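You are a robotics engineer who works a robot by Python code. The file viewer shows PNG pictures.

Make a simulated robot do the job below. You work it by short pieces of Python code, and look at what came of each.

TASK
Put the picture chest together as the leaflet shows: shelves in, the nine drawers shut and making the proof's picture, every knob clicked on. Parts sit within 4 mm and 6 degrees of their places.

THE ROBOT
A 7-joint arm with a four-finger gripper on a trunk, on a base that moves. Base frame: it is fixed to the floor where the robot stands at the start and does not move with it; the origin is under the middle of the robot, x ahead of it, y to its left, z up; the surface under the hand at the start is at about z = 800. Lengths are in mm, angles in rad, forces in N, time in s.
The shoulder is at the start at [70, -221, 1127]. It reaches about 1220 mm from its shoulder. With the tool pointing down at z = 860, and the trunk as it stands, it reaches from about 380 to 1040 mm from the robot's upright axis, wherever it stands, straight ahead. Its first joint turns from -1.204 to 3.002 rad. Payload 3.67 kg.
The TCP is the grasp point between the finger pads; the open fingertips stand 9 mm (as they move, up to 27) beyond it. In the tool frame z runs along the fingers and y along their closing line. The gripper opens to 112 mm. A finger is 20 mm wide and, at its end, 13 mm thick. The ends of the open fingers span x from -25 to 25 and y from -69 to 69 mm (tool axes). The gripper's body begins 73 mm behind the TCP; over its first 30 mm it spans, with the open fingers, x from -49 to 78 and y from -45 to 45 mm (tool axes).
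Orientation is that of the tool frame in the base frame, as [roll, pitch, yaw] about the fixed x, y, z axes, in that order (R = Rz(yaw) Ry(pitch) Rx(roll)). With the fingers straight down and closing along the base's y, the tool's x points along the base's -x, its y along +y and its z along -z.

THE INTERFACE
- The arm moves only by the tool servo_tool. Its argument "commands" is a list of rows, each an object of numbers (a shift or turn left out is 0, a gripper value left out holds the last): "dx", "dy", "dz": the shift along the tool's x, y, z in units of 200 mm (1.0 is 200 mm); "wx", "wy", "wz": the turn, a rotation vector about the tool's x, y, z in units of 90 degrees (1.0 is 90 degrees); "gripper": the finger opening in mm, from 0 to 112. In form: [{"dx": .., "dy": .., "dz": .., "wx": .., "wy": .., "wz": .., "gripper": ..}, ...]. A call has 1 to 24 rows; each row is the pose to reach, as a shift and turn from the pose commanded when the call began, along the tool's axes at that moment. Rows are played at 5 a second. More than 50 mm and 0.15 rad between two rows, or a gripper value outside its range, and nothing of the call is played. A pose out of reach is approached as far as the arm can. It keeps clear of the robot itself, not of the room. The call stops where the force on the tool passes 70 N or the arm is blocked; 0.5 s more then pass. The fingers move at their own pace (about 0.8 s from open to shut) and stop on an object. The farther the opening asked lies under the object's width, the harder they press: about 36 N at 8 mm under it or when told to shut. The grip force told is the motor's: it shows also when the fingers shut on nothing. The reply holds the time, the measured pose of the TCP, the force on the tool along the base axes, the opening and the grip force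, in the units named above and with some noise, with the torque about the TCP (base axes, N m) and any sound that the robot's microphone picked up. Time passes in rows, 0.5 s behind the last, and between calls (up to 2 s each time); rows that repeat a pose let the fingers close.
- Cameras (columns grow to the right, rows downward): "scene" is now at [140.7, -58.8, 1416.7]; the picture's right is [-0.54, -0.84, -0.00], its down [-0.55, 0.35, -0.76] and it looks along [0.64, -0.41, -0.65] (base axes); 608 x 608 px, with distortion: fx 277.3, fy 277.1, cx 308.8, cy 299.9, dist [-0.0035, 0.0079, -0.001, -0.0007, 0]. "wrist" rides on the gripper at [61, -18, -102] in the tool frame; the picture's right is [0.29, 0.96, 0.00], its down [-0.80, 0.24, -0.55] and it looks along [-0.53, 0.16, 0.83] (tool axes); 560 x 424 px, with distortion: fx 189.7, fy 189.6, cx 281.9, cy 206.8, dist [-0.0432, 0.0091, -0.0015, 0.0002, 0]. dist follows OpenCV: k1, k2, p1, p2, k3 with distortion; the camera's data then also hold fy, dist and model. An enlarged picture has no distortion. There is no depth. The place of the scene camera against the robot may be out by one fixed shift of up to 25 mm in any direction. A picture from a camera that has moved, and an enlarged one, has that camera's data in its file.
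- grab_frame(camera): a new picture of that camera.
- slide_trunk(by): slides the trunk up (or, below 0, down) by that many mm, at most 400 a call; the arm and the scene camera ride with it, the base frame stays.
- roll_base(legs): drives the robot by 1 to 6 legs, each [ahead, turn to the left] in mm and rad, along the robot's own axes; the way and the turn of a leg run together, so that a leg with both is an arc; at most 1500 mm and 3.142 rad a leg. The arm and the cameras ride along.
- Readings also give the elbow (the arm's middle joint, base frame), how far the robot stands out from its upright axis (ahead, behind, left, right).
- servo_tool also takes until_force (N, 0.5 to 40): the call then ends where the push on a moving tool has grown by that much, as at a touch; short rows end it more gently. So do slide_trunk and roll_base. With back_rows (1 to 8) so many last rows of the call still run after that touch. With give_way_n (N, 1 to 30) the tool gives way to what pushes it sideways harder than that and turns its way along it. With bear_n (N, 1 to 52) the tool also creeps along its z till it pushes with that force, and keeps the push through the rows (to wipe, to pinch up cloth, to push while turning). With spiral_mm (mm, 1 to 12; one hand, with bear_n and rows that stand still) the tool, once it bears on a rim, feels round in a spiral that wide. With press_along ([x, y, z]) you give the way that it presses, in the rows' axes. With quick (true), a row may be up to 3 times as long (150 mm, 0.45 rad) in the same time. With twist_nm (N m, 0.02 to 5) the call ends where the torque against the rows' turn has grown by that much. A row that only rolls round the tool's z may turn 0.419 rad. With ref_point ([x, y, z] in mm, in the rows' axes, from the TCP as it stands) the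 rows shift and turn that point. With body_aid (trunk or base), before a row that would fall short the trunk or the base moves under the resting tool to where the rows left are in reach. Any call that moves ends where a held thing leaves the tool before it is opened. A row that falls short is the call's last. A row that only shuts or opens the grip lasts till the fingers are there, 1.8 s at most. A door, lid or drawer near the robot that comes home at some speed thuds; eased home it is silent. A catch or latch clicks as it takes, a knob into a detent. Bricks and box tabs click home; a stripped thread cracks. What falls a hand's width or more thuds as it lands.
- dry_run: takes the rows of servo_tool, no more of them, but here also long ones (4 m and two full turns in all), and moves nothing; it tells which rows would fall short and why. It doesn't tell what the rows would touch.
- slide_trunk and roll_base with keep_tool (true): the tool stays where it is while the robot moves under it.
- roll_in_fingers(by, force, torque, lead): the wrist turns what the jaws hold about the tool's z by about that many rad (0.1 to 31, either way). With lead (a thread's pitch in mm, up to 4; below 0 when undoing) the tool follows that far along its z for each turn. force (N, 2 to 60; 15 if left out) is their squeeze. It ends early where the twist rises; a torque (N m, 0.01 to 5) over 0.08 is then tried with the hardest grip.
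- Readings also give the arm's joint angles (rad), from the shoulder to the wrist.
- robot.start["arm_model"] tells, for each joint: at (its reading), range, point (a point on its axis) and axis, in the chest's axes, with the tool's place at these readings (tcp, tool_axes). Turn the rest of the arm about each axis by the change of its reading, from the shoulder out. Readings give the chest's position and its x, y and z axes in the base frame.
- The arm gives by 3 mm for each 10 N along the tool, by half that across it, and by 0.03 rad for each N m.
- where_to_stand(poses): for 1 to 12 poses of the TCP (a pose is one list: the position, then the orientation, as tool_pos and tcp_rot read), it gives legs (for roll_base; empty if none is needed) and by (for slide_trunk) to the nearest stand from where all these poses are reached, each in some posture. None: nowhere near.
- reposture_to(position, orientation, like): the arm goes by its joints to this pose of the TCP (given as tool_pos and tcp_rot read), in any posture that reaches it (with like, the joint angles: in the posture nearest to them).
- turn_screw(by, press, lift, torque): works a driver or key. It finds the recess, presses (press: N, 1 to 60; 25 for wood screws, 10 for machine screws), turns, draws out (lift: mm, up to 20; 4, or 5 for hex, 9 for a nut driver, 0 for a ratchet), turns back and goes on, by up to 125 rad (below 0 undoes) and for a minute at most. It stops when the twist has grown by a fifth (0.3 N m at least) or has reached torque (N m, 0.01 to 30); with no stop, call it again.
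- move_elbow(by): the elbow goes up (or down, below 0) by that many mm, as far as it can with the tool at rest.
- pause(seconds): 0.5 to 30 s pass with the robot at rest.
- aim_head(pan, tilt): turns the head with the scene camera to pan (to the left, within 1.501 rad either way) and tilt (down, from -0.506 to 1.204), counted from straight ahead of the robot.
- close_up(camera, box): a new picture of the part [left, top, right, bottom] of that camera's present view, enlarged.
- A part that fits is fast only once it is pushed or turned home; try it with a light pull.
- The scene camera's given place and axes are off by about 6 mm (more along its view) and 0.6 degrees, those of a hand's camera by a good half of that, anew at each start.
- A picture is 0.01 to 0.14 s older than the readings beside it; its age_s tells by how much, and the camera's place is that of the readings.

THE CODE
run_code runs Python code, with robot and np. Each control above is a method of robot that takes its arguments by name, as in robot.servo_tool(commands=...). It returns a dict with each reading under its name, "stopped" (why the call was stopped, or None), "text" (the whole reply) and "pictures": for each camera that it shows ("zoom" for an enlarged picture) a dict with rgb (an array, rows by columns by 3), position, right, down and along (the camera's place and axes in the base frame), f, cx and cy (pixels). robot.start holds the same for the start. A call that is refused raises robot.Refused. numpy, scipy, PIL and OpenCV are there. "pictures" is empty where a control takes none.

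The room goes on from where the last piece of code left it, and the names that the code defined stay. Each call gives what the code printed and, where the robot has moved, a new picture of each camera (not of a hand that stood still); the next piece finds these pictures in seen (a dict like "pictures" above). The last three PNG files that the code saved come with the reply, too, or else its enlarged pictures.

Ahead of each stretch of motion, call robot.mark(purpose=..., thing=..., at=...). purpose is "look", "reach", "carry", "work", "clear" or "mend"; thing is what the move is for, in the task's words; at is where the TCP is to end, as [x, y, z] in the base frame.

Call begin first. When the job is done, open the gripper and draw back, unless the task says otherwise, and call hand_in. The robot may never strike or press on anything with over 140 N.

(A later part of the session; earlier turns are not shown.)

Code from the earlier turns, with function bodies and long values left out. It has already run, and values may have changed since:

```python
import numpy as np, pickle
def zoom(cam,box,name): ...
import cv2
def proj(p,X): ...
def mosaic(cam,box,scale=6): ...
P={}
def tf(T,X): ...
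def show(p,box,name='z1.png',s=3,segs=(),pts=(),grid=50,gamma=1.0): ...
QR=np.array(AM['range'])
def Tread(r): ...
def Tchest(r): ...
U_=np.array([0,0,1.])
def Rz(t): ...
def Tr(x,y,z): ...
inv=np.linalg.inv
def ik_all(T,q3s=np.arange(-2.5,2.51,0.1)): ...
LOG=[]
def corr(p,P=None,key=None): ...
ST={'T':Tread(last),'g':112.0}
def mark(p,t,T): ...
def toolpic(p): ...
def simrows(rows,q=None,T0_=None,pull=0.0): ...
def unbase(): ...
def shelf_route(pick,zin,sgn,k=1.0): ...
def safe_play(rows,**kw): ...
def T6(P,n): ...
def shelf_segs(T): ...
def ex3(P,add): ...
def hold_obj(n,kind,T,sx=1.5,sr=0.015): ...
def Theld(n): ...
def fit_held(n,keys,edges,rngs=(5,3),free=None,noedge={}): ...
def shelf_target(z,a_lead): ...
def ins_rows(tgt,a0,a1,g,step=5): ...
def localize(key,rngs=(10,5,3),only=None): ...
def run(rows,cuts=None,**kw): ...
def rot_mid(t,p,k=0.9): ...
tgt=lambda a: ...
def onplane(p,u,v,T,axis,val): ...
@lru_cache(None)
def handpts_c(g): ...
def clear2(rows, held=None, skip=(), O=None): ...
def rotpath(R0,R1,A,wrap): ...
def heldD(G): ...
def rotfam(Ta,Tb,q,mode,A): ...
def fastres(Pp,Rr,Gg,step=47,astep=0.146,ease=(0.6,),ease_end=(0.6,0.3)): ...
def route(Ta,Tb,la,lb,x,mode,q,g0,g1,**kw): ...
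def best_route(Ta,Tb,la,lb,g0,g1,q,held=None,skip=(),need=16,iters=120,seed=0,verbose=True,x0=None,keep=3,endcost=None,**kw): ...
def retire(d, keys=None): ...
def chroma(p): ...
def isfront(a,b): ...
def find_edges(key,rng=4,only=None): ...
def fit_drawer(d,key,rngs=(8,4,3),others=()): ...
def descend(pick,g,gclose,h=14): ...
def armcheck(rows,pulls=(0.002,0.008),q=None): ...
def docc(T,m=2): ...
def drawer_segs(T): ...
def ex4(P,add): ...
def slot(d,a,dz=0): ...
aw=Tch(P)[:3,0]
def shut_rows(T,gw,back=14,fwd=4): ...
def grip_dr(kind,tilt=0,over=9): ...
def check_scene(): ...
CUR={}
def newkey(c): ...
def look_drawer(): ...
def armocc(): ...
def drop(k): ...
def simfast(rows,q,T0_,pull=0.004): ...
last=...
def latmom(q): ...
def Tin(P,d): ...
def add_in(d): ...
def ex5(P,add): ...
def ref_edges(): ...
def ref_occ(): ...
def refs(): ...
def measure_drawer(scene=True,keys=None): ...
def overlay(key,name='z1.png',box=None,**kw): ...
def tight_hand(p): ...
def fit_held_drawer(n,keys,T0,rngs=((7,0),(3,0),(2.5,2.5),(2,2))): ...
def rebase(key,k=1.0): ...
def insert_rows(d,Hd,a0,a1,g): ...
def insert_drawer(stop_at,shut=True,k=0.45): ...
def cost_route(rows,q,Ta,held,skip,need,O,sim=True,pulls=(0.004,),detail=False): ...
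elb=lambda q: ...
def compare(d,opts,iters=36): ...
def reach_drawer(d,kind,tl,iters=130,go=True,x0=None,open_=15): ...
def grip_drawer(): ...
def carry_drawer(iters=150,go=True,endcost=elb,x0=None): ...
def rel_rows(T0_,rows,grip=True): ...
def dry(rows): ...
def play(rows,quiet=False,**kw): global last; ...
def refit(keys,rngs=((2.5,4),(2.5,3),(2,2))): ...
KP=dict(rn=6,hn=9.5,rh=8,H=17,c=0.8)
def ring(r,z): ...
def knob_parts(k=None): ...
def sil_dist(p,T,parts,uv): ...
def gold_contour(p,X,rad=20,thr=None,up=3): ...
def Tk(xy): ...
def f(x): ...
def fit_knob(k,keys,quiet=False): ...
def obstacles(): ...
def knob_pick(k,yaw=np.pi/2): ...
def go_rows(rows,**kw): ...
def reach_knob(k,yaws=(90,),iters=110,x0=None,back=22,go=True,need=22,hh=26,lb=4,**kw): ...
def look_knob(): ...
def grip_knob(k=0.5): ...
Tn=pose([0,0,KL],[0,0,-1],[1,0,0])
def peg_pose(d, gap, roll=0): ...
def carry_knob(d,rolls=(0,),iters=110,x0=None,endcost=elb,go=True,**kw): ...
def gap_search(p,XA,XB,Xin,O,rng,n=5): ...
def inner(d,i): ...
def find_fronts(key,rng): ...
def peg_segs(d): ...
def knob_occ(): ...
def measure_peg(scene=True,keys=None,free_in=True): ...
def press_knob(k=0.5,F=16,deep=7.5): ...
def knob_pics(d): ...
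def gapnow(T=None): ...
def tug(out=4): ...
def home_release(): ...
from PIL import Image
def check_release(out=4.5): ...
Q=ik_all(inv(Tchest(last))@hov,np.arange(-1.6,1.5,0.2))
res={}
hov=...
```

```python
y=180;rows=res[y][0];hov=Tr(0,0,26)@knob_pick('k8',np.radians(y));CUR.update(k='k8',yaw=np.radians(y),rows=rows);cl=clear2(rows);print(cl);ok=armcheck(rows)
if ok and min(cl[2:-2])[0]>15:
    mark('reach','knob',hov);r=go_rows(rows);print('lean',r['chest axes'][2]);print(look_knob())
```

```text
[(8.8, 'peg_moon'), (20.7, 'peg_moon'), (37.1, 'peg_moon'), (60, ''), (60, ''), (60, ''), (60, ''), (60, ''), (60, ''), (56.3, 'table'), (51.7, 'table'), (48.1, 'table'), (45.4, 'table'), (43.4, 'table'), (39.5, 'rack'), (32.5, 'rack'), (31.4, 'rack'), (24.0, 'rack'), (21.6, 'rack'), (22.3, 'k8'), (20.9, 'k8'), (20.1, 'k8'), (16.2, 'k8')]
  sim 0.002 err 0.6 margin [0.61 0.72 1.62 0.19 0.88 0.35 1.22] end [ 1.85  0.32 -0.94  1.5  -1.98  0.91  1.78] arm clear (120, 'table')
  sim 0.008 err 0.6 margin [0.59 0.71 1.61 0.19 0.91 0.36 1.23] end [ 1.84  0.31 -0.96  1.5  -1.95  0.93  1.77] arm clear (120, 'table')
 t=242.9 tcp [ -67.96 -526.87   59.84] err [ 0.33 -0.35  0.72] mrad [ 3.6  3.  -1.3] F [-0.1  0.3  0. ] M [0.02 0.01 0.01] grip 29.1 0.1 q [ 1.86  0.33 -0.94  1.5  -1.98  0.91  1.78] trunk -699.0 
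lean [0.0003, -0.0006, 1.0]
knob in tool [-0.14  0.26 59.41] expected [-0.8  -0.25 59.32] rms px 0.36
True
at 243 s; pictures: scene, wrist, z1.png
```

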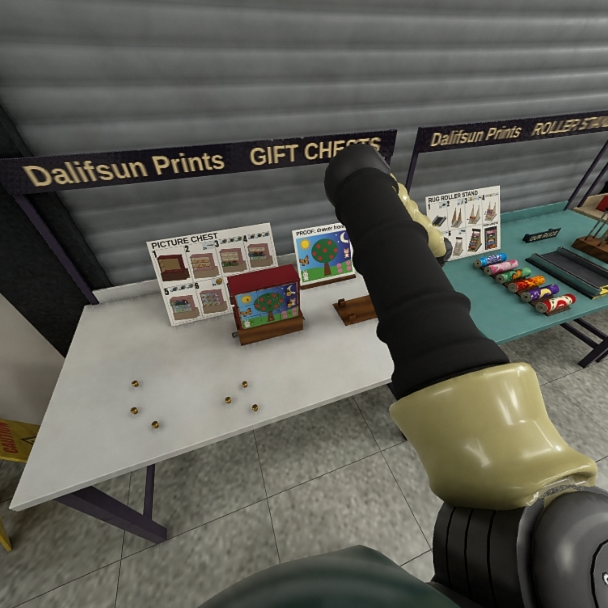

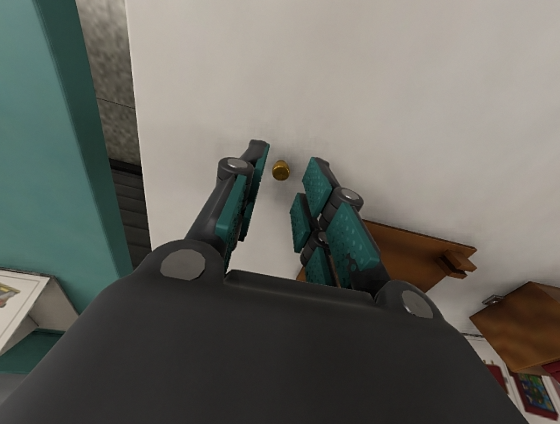

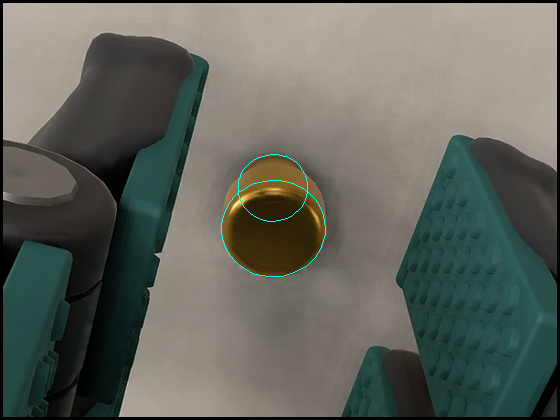

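```python
ok=grip_knob();print(ok,last['chest axes'][2])
def held_pic(nm='z1.png'):
    p=mosaic('wrist',[235,150,329,221],6);t=corr(toolpic(p),P)
    show(t,(0,0,*p['rgb'].shape[1::-1]),nm,1.0,[tf(Tn,np.r_[r_,r_[:1]]) for r_ in (ring(KP['rh'],KP['H']-1),ring(KP['rn'],0))],grid=0,gamma=0.7)
held_pic()
if ok: carry_knob('roses',rolls=(0,),iters=120,x0=[-40,0,40,-50,0,30,0,0,40,25],go=False,step=42,astep=0.135,ease=(0.25,0.45,0.65,0.85))
```

```text
t=244.6 tcp [ -68.56 -527.29   34.34] err [-0.73 -0.76  1.47] mrad [ 2.6 -4.  -0.3] F [ 0.4  0.4 -0.8] M [ 0.   -0.01 -0.02] grip 9.9 35.5 q [ 1.82  0.34 -0.91  1.48 -1.96  0.89  1.77] trunk -699.0 
True [0.0002, -0.0008, 1.0]
   cost 27.0 j A -0.15 n 19 path 498 rot 2.11 cl (22.6, 'chest') q [ 1.87  0.54  0.17  2.19 -0.25  1.83  1.18] marg [0.75 0.73 1.63 0.29 0.9  0.18 1.21] dq 0.16 trav (6.2, -628)
roll 0 [10.2, 23.5, 26.1, 22.4, 25.8, 29.4, 30.9, 31.9, 33.2, 34.5, 35.4, 41.4, 60, 42.4, 27.8, 22.6, 17.1, 16.2, 10.2] (17.1, 'peg_roses')
  sim 0.002 err 0.7 margin [0.75 0.73 1.63 0.29 0.9  0.18 1.21] end [ 1.87  0.55  0.17  2.19 -0.25  1.83  1.18] arm clear (56, 'table')
  sim 0.008 err 0.7 margin [0.76 0.72 1.63 0.29 0.9  0.18 1.21] end [ 1.87  0.54  0.17  2.19 -0.25  1.83  1.18] arm clear (56, 'table')
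at 245 s; pictures: scene, wrist, z1.png
```

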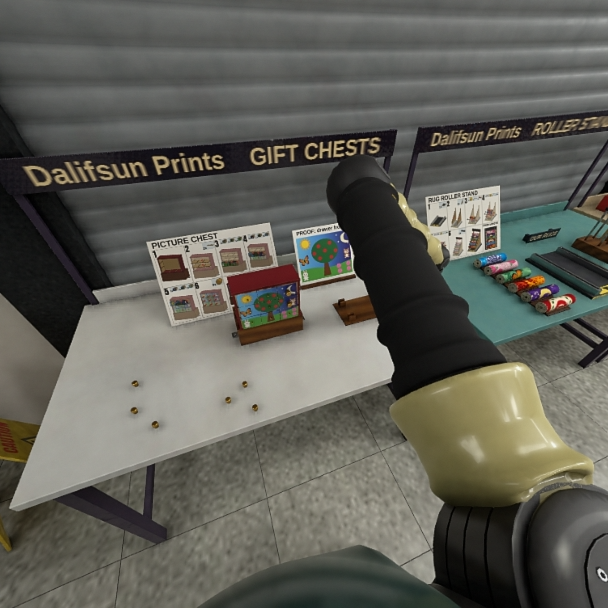

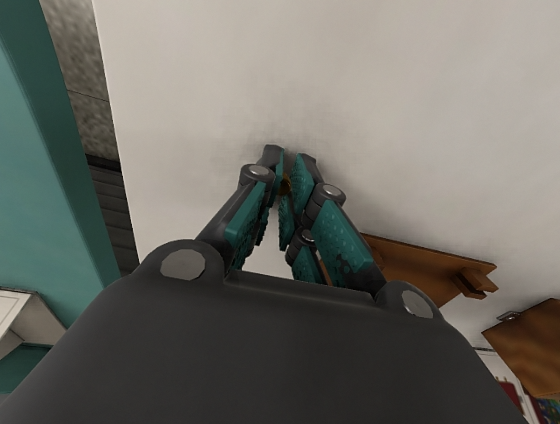

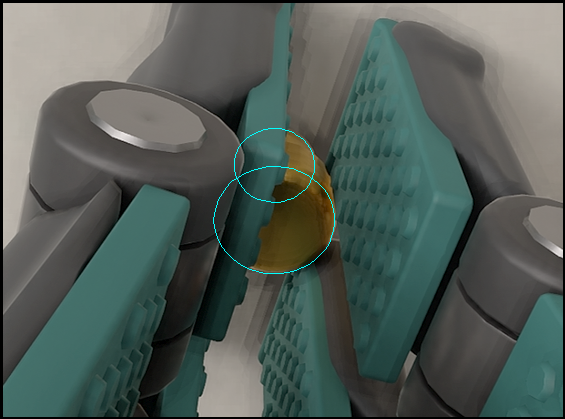

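```python
rows=CUR['rows'];mark('carry','knob',rows[-1][0]);r=go_rows(rows);print(r['chest axes'][2]);measure_peg()
```

```text
t=248.8 tcp [-63.09 -60.93 108.64] err [-1.51 -0.64  0.23] mrad [ 1.  -0.8 -0.5] F [-0.3  0.2  0. ] M [-0.    0.01  0.03] grip 9.9 35.7 q [ 1.88  0.56  0.17  2.19 -0.26  1.82  1.16] trunk -699.0 
[0.0001, -0.0006, 1.0]
cam in tool [  60.86  -18.58 -101.87] [-52.91  15.86  83.37] [28.83 95.75  0.1 ] fk [  60.82  -18.76 -103.26]
W45 n 118 med 0.21 p90 0.83
S46 n 248 med 0.19 p90 0.67
foot in drawer frame (right, up, out) [ 0.15 -0.32 20.35] vis-cmd (array([-1.2 , -0.22, -0.32]), array([4.1 , 1.75, 1.57]))
placed {'rabbit': [-9.1, 60.0, -0.0], 'trunk': [-9.3, 0.4, -0.0], 'roses': [-9.3, -60.3, -0.0], 'cat': [-9.2, -60.1, -0.1], 'butterfly': [-8.8, 59.0, -0.1], 'centre': [-8.5, -0.5, -0.0], 'topmid': [-9.5, 0.8, 0.3], 'sun': [-9.1, 60.4, 0.4], 'moon': [-9.3, -59.4, 0.3]}
at 249 s; pictures: scene, wrist, z1.png, z2.png
```

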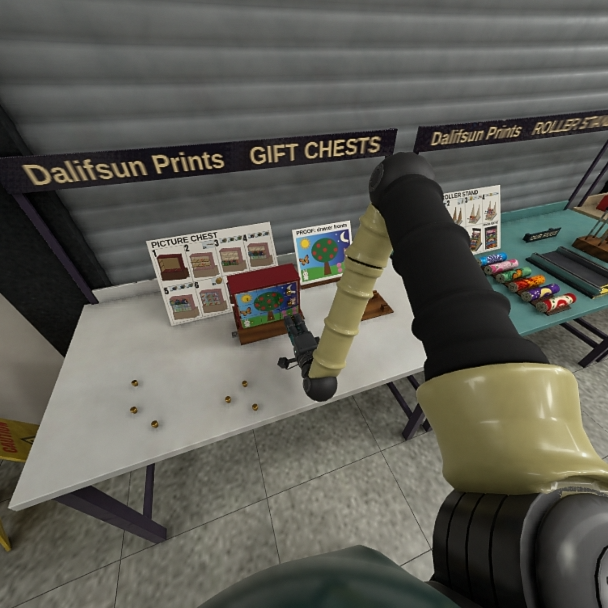

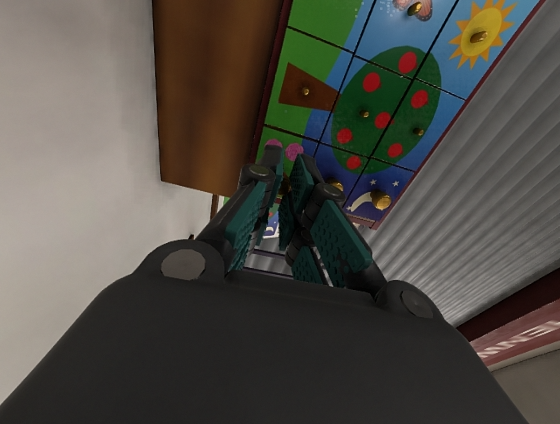

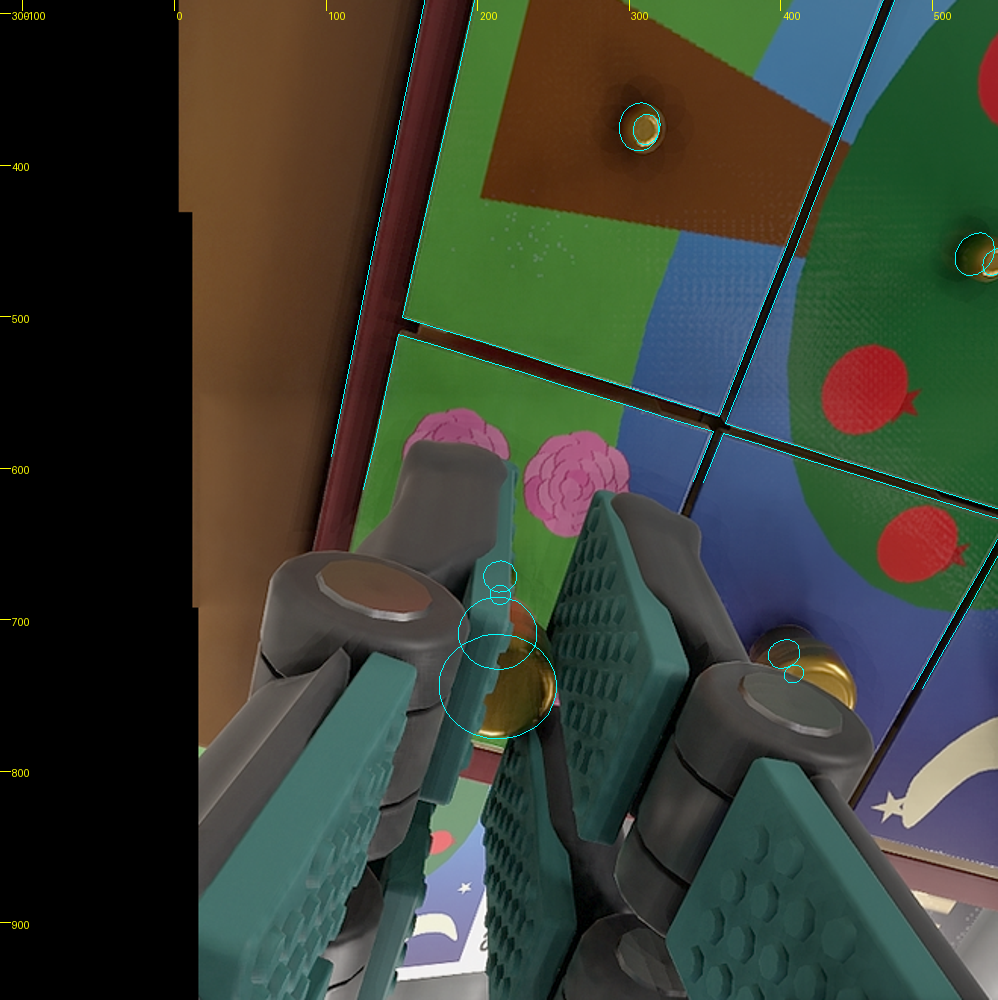

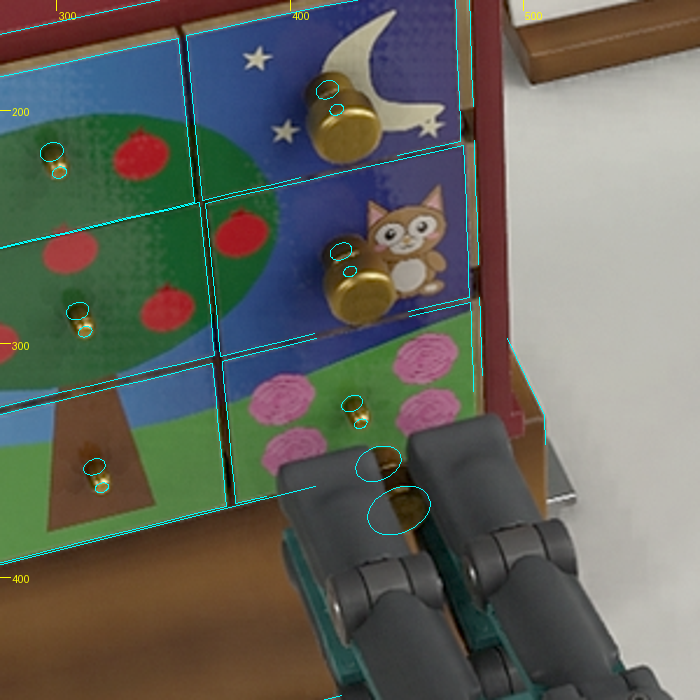

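```python
def fit_knob():
    r=press_knob();f=gapnow(Tread(r))
    if 'snap' in r['text'] and abs(f[2])<2.2: return check_release()
    print('NO SNAP or not flush');knob_pics(CUR['d']);return False
print(fit_knob())
```

```text
t=251.6 tcp [-43.54 -60.69 110.84] err [-8.62 -0.37  2.49] mrad [-1.  -1.8 -0.5] F [-3.3  0.6  0. ] M [-0.01 -0.03 -0.05] grip 9.9 35.9 q [ 1.89  0.56  0.18  2.15 -0.25  1.78  1.17] trunk -696.0 ['heard: snap', "stopped in row 10: the force on the tool changed by as much as was asked; the commanded pose now lies on the row's line, as far along as the tool got"]
foot by reading [0.39 2.55 1.12]
 t=252.4 tcp [-45.16 -60.92 108.74] err [ 1.76 -0.6   0.39] mrad [-1.  -1.8  1.5] F [1.3 0.6 1.2] M [ 0.01 -0.02  0.03] grip 9.9 35.3 q [ 1.89  0.56  0.18  2.16 -0.26  1.78  1.17] trunk -696.0 
foot by reading [0.55 0.45 2.74] [1.4, 0.2, 1.2] 9.9
 t=253.5 tcp [-43.   -61.99 108.84] err [-3.58 -1.67  0.49] mrad [-1.  -3.8  0.5] F [-1.8  1.1  0.8] M [ 0.   -0.06 -0.02] grip 9.9 36.1 q [ 1.89  0.56  0.18  2.15 -0.25  1.78  1.17] trunk -696.0 ["stopped in row 3: the force on the tool changed by as much as was asked; the commanded pose now lies on the row's line, as far along as the tool got"]
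foot by reading [1.65 0.62 0.58] cmd [0.   0.   0.58] [-1.4, 1.6, 0.8]
 t=254.1 tcp [-43.13 -61.61 109.04] err [-0.13 -1.29  0.69] mrad [-1.  -3.8  0.5] F [-0.1  0.2  0.5] M [ 0.01  0.01 -0.03] grip 25.9 0.2 q [ 1.89  0.56  0.18  2.15 -0.25  1.78  1.16] trunk -696.0 ['mean force: [-0.15, -0.07, 0.3]']
True
at 254 s; pictures: scene, wrist, z3.png
```

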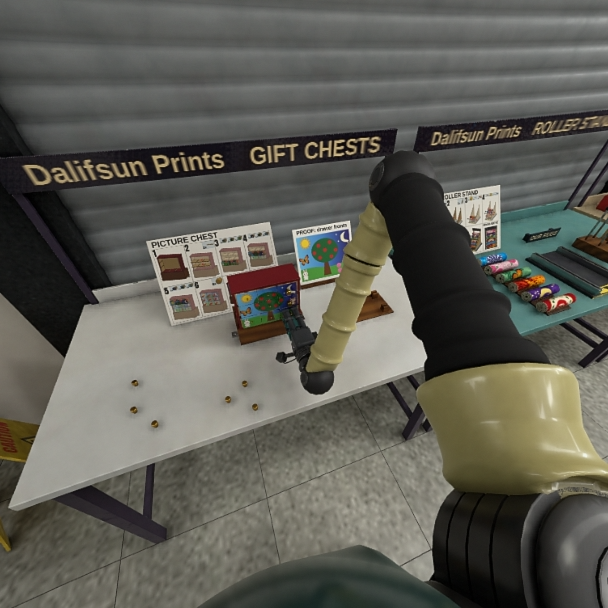

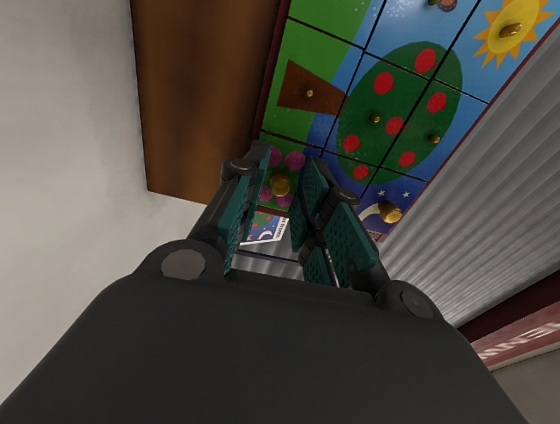

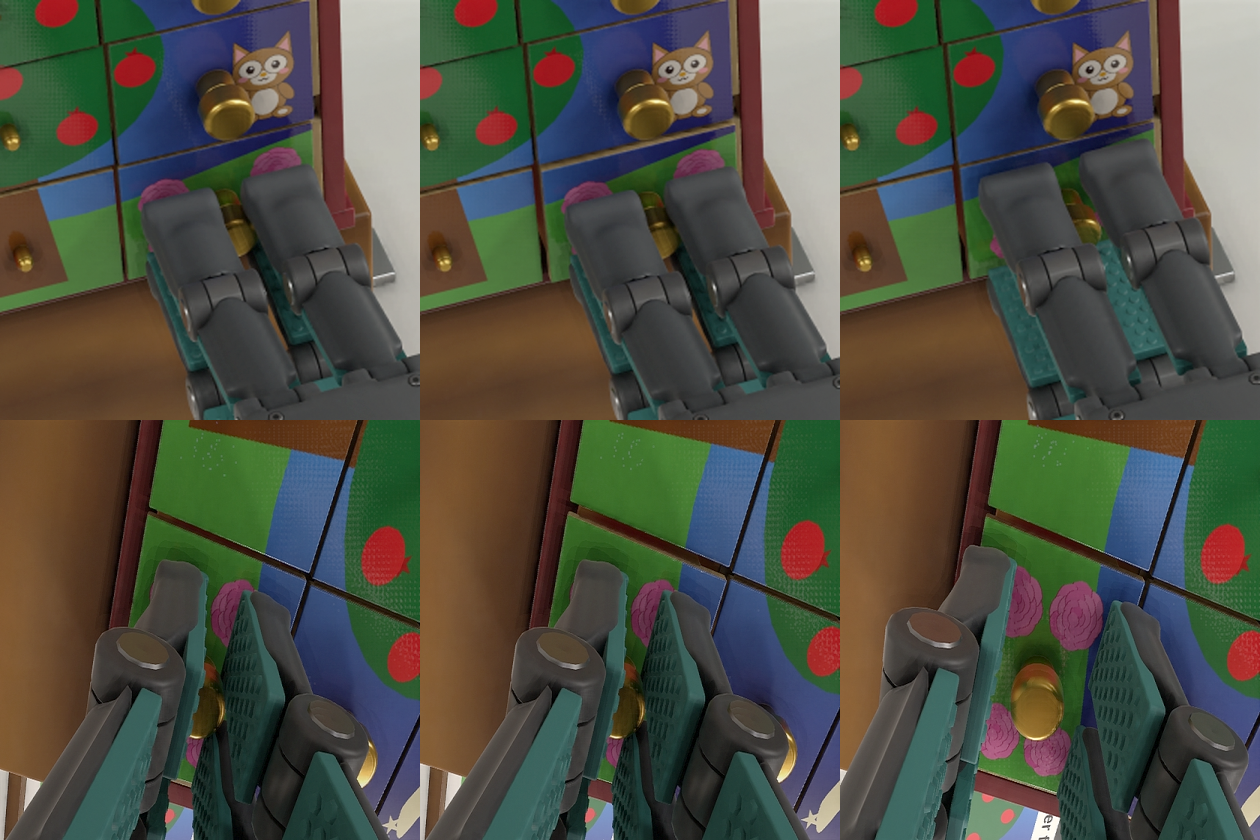

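```python
s=check_scene()
if reach_knob('k3',yaws=(90,),iters=100,x0=[-10,0,10,0,0,20,0,0,25,25]): print(look_knob())
```

```text
scene check {'k0': 'ok', 'k1': 'ok', 'k2': 'ok', 'k3': 'ok', 'k4': 'ok', 'k5': 'ok'}
   cost 17.6 c A -0.25 n 14 path 243 rot 1.66 cl (27.9, 'k3') q [ 1.98  0.57  0.68  2.04  1.62  0.84 -0.05] marg [0.89 0.92 1.89 0.2  1.24 0.19 1.85] dq 0.18 trav (5.4, -382)
yaw 90 [13.7, 24.5, 31.6, 37.8, 45.1, 53.1, 55.1, 51.9, 49.2, 33.2, 27.9, 25.8, 22.0, 16.2] (25.8, 'k3')
  sim 0.002 err 0.7 margin [0.89 0.92 1.89 0.2  1.24 0.19 1.85] end [ 1.98  0.57  0.67  2.04  1.62  0.83 -0.05] arm clear (59, 'table')
  sim 0.008 err 0.7 margin [0.9  0.92 1.88 0.2  1.24 0.19 1.86] end [ 1.98  0.57  0.68  2.04  1.62  0.84 -0.05] arm clear (59, 'table')
 t=257.3 tcp [-155.77  123.76   60.24] err [-0.92  0.54  1.12] mrad [-3.   1.6  3.5] F [ 1.2 -0.  -0.9] M [-0.    0.06  0.01] grip 29.8 0.1 q [ 1.99  0.56  0.67  2.04  1.63  0.83 -0.06] trunk -696.0 
lean [0.0003, -0.0005, 1.0]
knob in tool [-0.15  1.28 59.58] expected [-0.25  0.8  59.32] rms px 0.43
True
at 257 s; pictures: scene, wrist, z1.png
```

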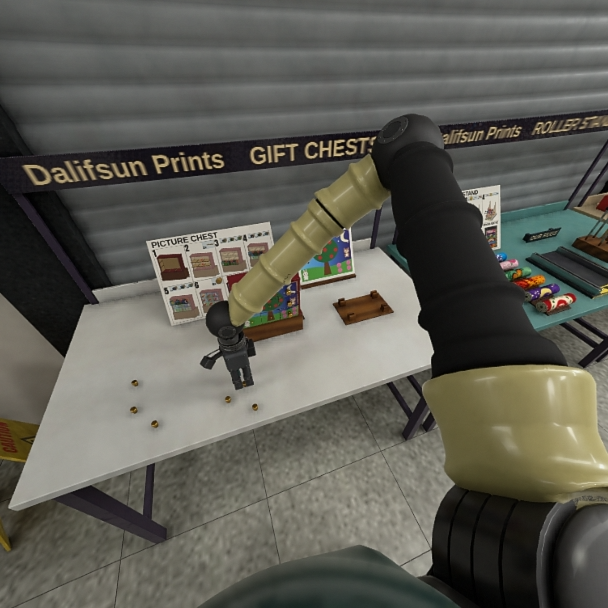

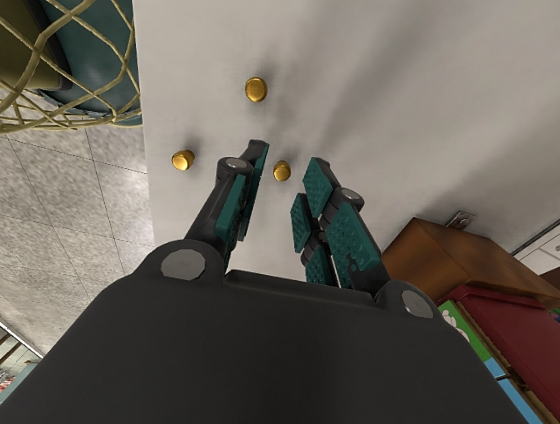

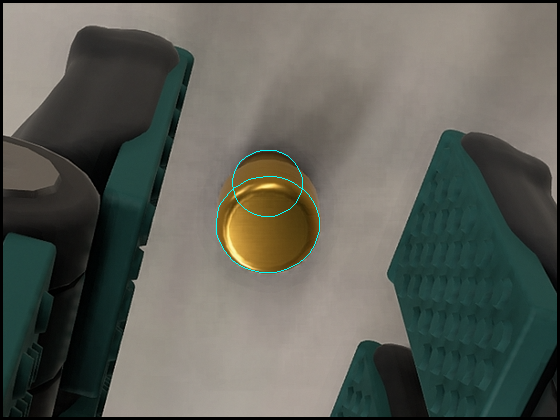

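```python
def take(d,**kw):
    if not grip_knob(): print('GRIP?');held_pic();return False
    held_pic('z3.png')
    if not carry_knob(d,**kw): print('NOT CARRIED');return False
    measure_peg();return True
print(take('topmid',iters=100,x0=[-10,0,20,-20,0,10,0,0,30,25]))
```

```text
t=258.9 tcp [-153.97  123.42   34.54] err [-0.15  0.4   1.75] mrad [-2.   3.6  3.5] F [-0.5 -0.5  0. ] M [ 0.01  0.   -0.01] grip 10.0 35.6 q [ 1.95  0.55  0.65  2.01  1.6   0.8  -0.05] trunk -696.0 
   cost 16.7 c A -0.17 n 13 path 239 rot 1.62 cl (26.9, 'peg_topmid') q [ 2.03  0.57  0.3   2.3  -0.15  1.78  1.02] marg [0.82 0.95 1.92 0.16 1.31 0.23 1.98] dq 0.19 trav (4.9, -360)
roll 0 [18.0, 37.4, 57.2, 60, 60, 55.2, 41.8, 36.7, 32.2, 26.9, 21.4, 17.9, 10.2] (21.4, 'peg_topmid')
  sim 0.002 err 0.7 margin [0.82 0.95 1.92 0.16 1.31 0.23 1.98] end [ 2.03  0.57  0.3   2.3  -0.15  1.78  1.02] arm clear (107, 'chest')
  sim 0.008 err 0.7 margin [0.82 0.95 1.92 0.16 1.31 0.23 1.99] end [ 2.02  0.57  0.3   2.3  -0.15  1.78  1.02] arm clear (107, 'chest')
 t=261.9 tcp [-61.38   1.15 202.64] err [0.28 0.34 0.39] mrad [ 2.   0.2 -1.5] F [-0.9  0.3 -0.2] M [-0.   -0.02 -0.02] grip 10.0 36.2 q [ 2.03  0.56  0.3   2.3  -0.14  1.78  1.03] trunk -696.0 
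cam in tool [  60.39  -18.74 -102.95] [-52.91  15.83  83.37] [28.86 95.74  0.12] fk [  60.48  -18.87 -103.08]
W48 n 108 med 0.27 p90 0.83
S49 n 164 med 0.23 p90 0.46
foot in drawer frame (right, up, out) [ 0.1  -0.31 20.07] vis-cmd (array([-1.07,  0.07, -0.23]), array([2.09, 1.72, 1.41]))
placed {'rabbit': [-9.2, 60.1, -0.0], 'trunk': [-9.3, 0.5, 0.0], 'roses': [-9.3, -60.2, 0.0], 'cat': [-9.2, -60.0, -0.0], 'butterfly': [-8.9, 59.2, -0.0], 'centre': [-8.5, -0.3, -0.0], 'topmid': [-9.5, 1.0, 0.3], 'sun': [-9.2, 60.5, 0.4], 'moon': [-9.3, -59.3, 0.3]}
True
at 262 s; pictures: scene, wrist, z3.png, z1.png, z2.png
```

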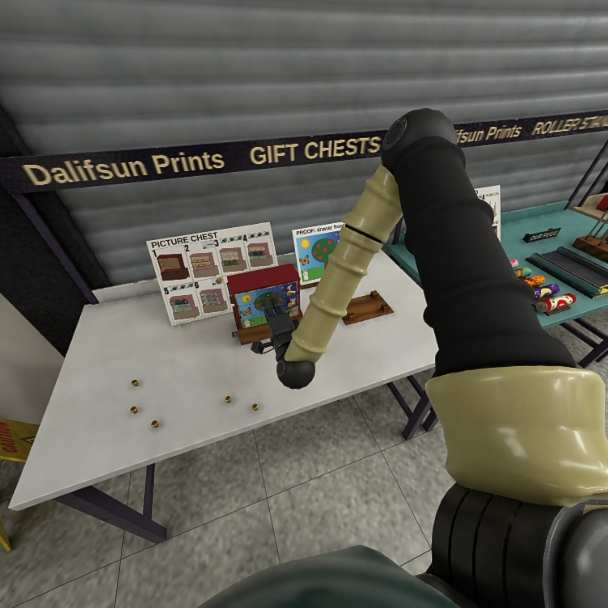

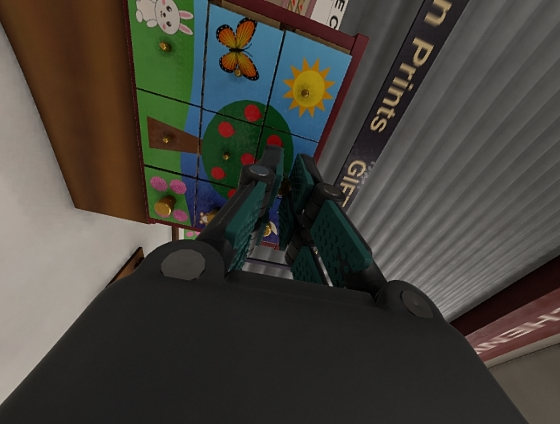

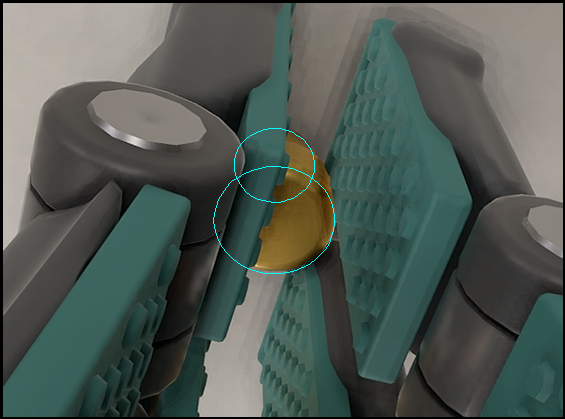

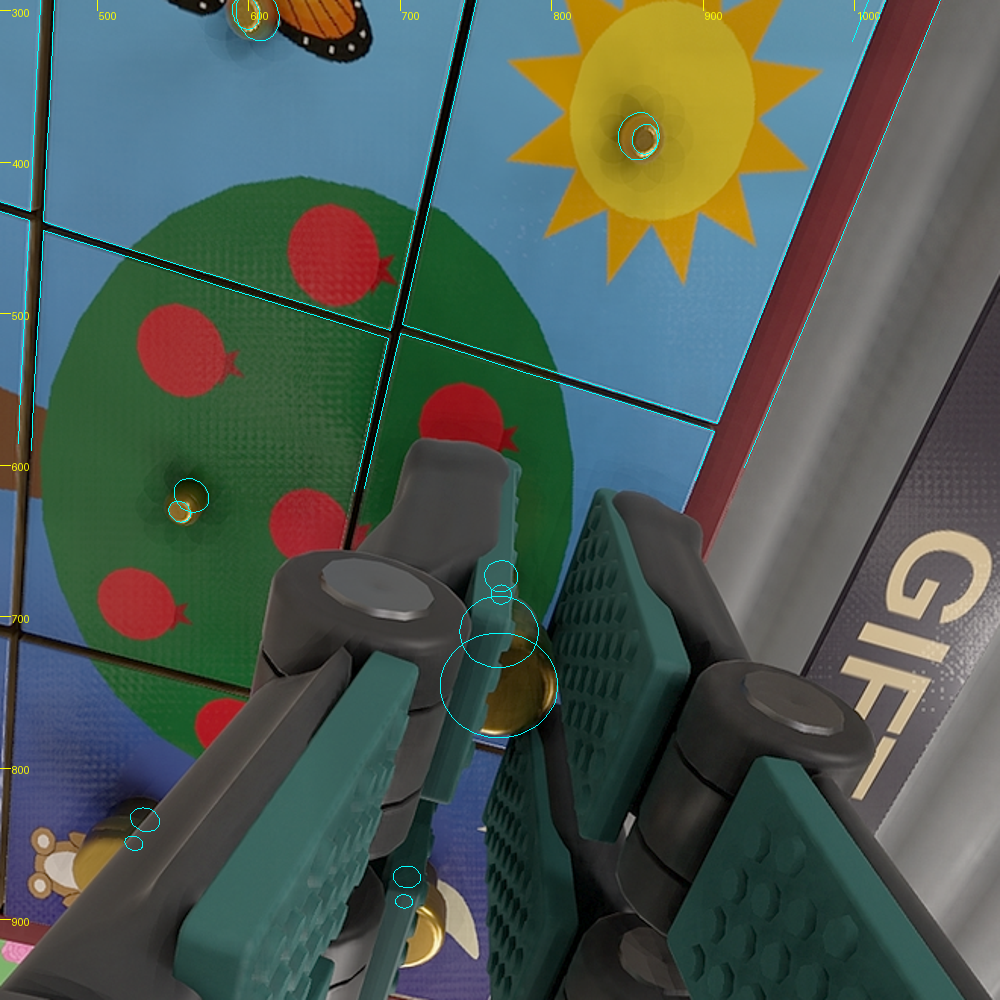

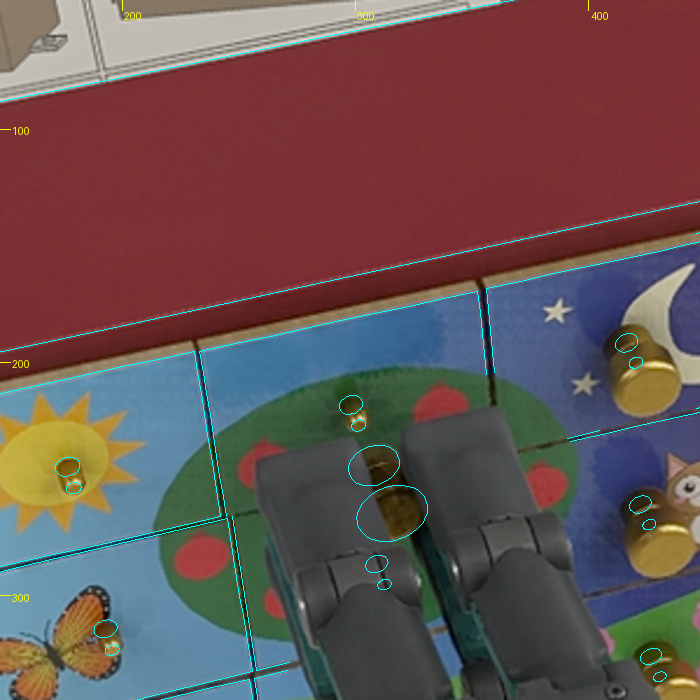

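```python
print(fit_knob())
```

```text
t=264.7 tcp [-42.12   0.98 203.14] err [-6.96 -0.01  0.87] mrad [ 2.  -1.8 -1.5] F [-3.4 -0.3  1.1] M [ 0.04 -0.11 -0.01] grip 10.0 35.4 q [ 2.03  0.57  0.3   2.26 -0.14  1.74  1.03] trunk -696.0 ['heard: snap', "stopped in row 10: the force on the tool changed by as much as was asked; the commanded pose now lies on the row's line, as far along as the tool got"]
foot by reading [ 0.06  0.93 -0.54]
 t=265.3 tcp [-45.44  -0.14 203.64] err [ 1.72 -1.12  1.37] mrad [ 2.   2.2 -1.5] F [ 0.1  0.  -0.2] M [0.03 0.02 0.01] grip 10.0 35.2 q [ 2.04  0.57  0.3   2.27 -0.14  1.74  1.03] trunk -696.0 
foot by reading [1.18 1.29 2.77] [0.1, 0.0, -0.2] 10.0
 t=266.5 tcp [-42.4   -0.38 202.44] err [-2.74 -1.37  0.17] mrad [ 2.   0.2 -1.5] F [-1.7  0.8  1.1] M [ 0.   -0.03  0.01] grip 10.0 35.9 q [ 2.04  0.57  0.3   2.27 -0.14  1.74  1.03] trunk -696.0 ["stopped in row 3: the force on the tool changed by as much as was asked; the commanded pose now lies on the row's line, as far along as the tool got"]
foot by reading [ 1.42  0.16 -0.26] cmd [-0.    0.   -0.26] [-1.4, 1.3, 1.1]
 t=267.1 tcp [-42.59  -0.13 202.74] err [ 0.07 -1.12  0.47] mrad [ 2.   0.2 -1.5] F [-0.4 -0.8 -0.8] M [ 0.02 -0.02 -0.04] grip 25.9 0.2 q [ 2.04  0.57  0.3   2.27 -0.14  1.74  1.03] trunk -696.0 
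True
at 267 s; pictures: scene, wrist, z3.png
```

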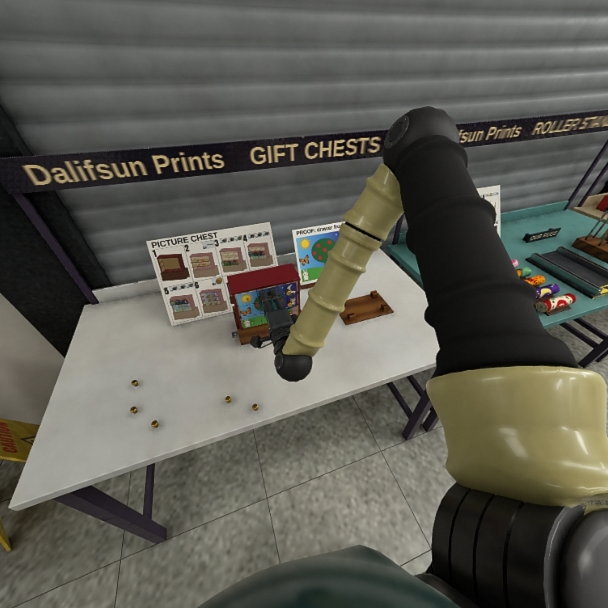

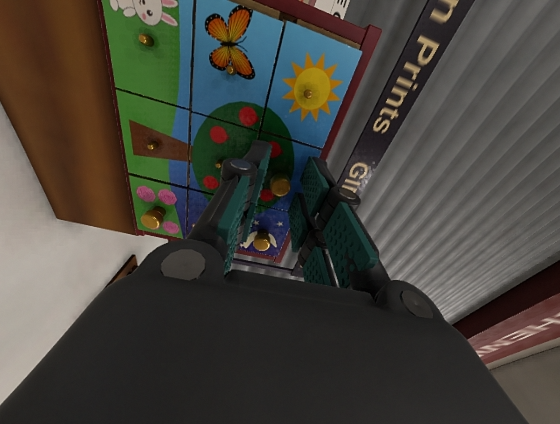

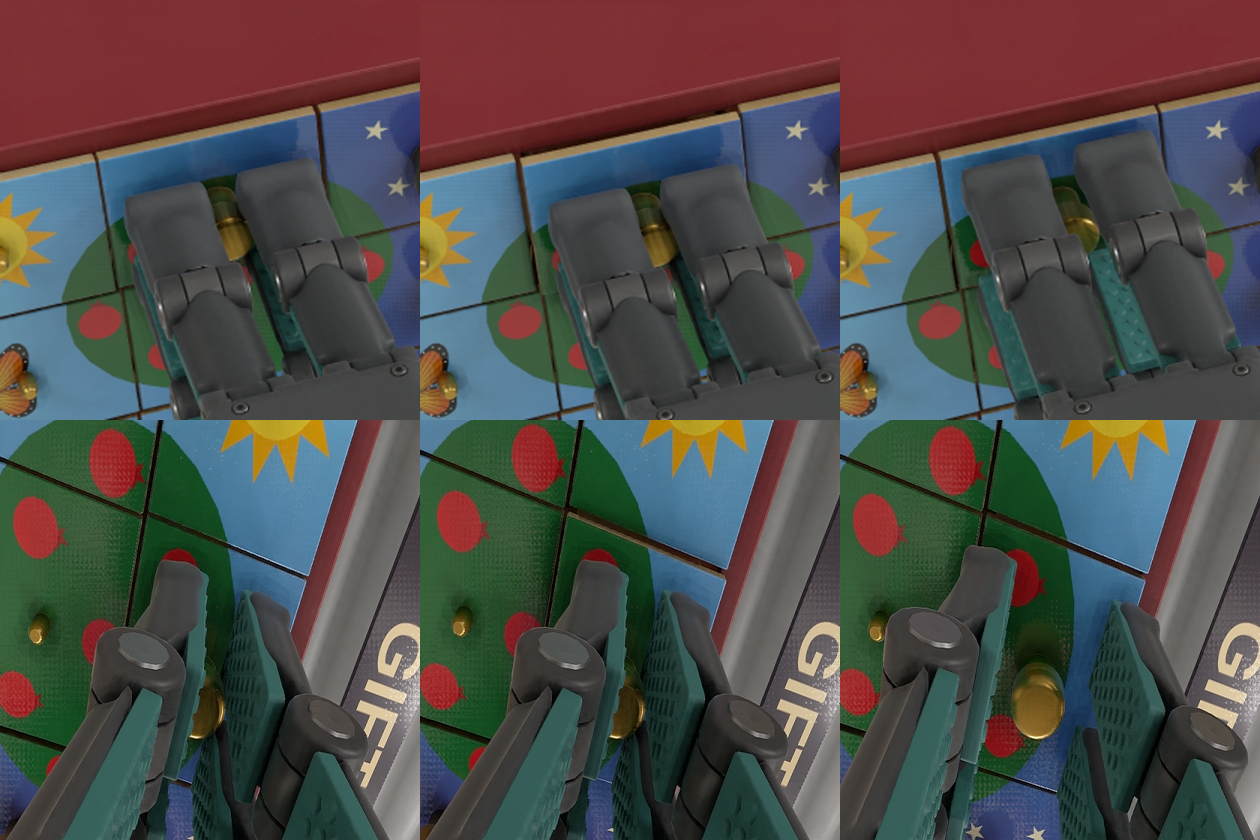

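```python
s=check_scene()
if reach_knob('k4',yaws=(90,),iters=100,x0=[-10,0,10,0,0,20,0,0,25,25]): print(look_knob())
```

```text
scene check {'k0': 'ok', 'k1': 'ok', 'k2': 'ok', 'k4': 'ok', 'k5': 'ok'}
   cost 17.9 j A 0.19 n 13 path 292 rot 1.6 cl (42.2, 'peg_topmid') q [1.93 0.5  0.75 2.06 1.58 0.87 0.08] marg [0.86 0.87 1.81 0.12 1.28 0.22 1.99] dq 0.17 trav (4.9, -359)
yaw 90 [15.0, 31.0, 42.2, 55.1, 60, 60, 60, 60, 60, 50.7, 36.1, 24.4, 16.2] (36.1, 'k4')
  sim 0.002 err 0.7 margin [0.86 0.87 1.81 0.12 1.28 0.22 1.98] end [1.94 0.5  0.75 2.06 1.58 0.87 0.08] arm clear (146, 'chest')
  sim 0.008 err 0.7 margin [0.86 0.87 1.81 0.12 1.28 0.22 1.99] end [1.93 0.5  0.76 2.06 1.58 0.87 0.08] arm clear (146, 'chest')
 t=270.2 tcp [-190.79  176.13   60.74] err [-1.75  0.49  1.62] mrad [-4.   0.6  1.5] F [-0.6  0.4 -0.1] M [ 0.04  0.03 -0.01] grip 30.2 0.0 q [1.94 0.49 0.74 2.06 1.59 0.86 0.08] trunk -696.0 
lean [0.0003, -0.0003, 1.0]
knob in tool [ 0.19  1.71 59.62] expected [-0.25  0.8  59.32] rms px 0.46
True
at 270 s; pictures: scene, wrist, z1.png
```

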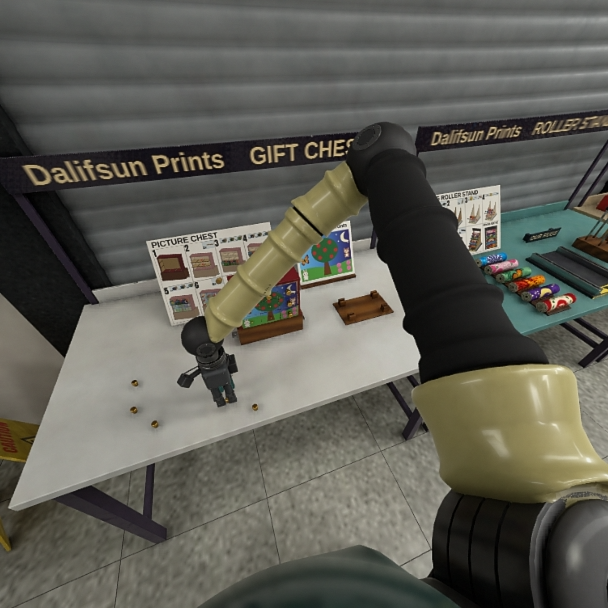

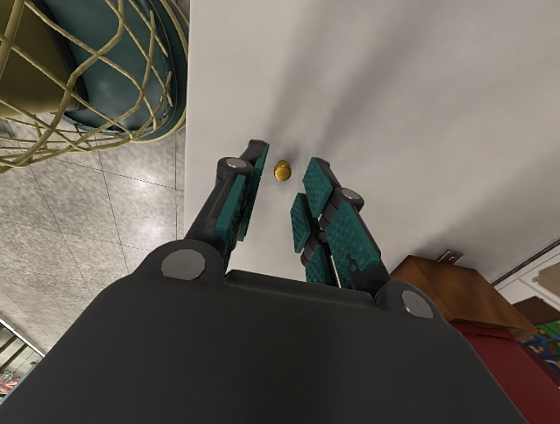

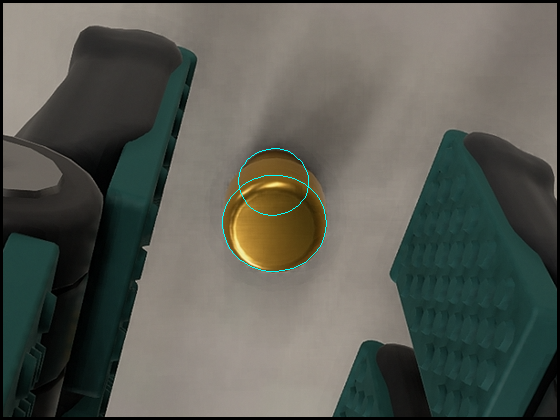

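```python
print(take('centre',iters=100,x0=[-10,0,20,-20,0,10,0,0,30,25]))
```

```text
t=271.7 tcp [-187.47  176.93   34.14] err [0.31 1.33 1.37] mrad [-2.   5.6  2.5] F [-0.1  0.9  0.2] M [ 0.   -0.04 -0.02] grip 10.7 35.9 q [1.91 0.47 0.73 2.04 1.56 0.84 0.09] trunk -696.0 
   cost 17.4 c A 0.00 n 13 path 268 rot 1.57 cl (45.7, 'peg_centre') q [ 1.89  0.62  0.36  2.24 -0.23  1.8   0.97] marg [0.93 0.88 1.84 0.14 1.34 0.21 2.03] dq 0.2 trav (4.9, -370)
roll 0 [20.8, 37.1, 49.8, 60, 60, 60, 60, 60, 59.3, 45.7, 28.4, 18.0, 9.2] (28.4, 'peg_centre')
  sim 0.002 err 0.8 margin [0.93 0.88 1.84 0.14 1.34 0.21 2.03] end [ 1.89  0.62  0.36  2.24 -0.23  1.8   0.97] arm clear (103, 'table')
  sim 0.008 err 0.7 margin [0.94 0.88 1.84 0.14 1.34 0.21 2.04] end [ 1.89  0.63  0.37  2.24 -0.23  1.8   0.96] arm clear (103, 'table')
 t=274.9 tcp [-62.32  -1.07 156.44] err [-1.71 -0.74  1.03] mrad [-1.  -0.8 -1.5] F [-0.4  0.1  0.3] M [-0.02 -0.04  0.03] grip 10.7 36.3 q [ 1.89  0.62  0.36  2.24 -0.23  1.8   0.97] trunk -696.0 
cam in tool [  60.98  -19.86 -104.21] [-53.2   16.09  83.14] [28.92 95.73 -0.03] fk [  59.1   -20.2  -104.61]
W51 n 107 med 0.42 p90 0.7
S52 n 213 med 0.25 p90 0.67
foot in drawer frame (right, up, out) [ 0.14  0.53 21.15] vis-cmd (array([-2.17, -0.02,  0.49]), array([-2.08, -1.02, -1.54]))
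placed {'rabbit': [-9.3, 60.2, 0.0], 'trunk': [-9.4, 0.6, 0.0], 'roses': [-9.3, -60.2, -0.0], 'cat': [-9.3, -60.0, -0.0], 'butterfly': [-9.0, 59.3, -0.1], 'centre': [-8.5, -0.3, -0.0], 'topmid': [-9.6, 1.0, 0.3], 'sun': [-9.2, 60.6, 0.4], 'moon': [-9.3, -59.3, 0.3]}
True
at 275 s; pictures: scene, wrist, z3.png, z1.png, z2.png
```

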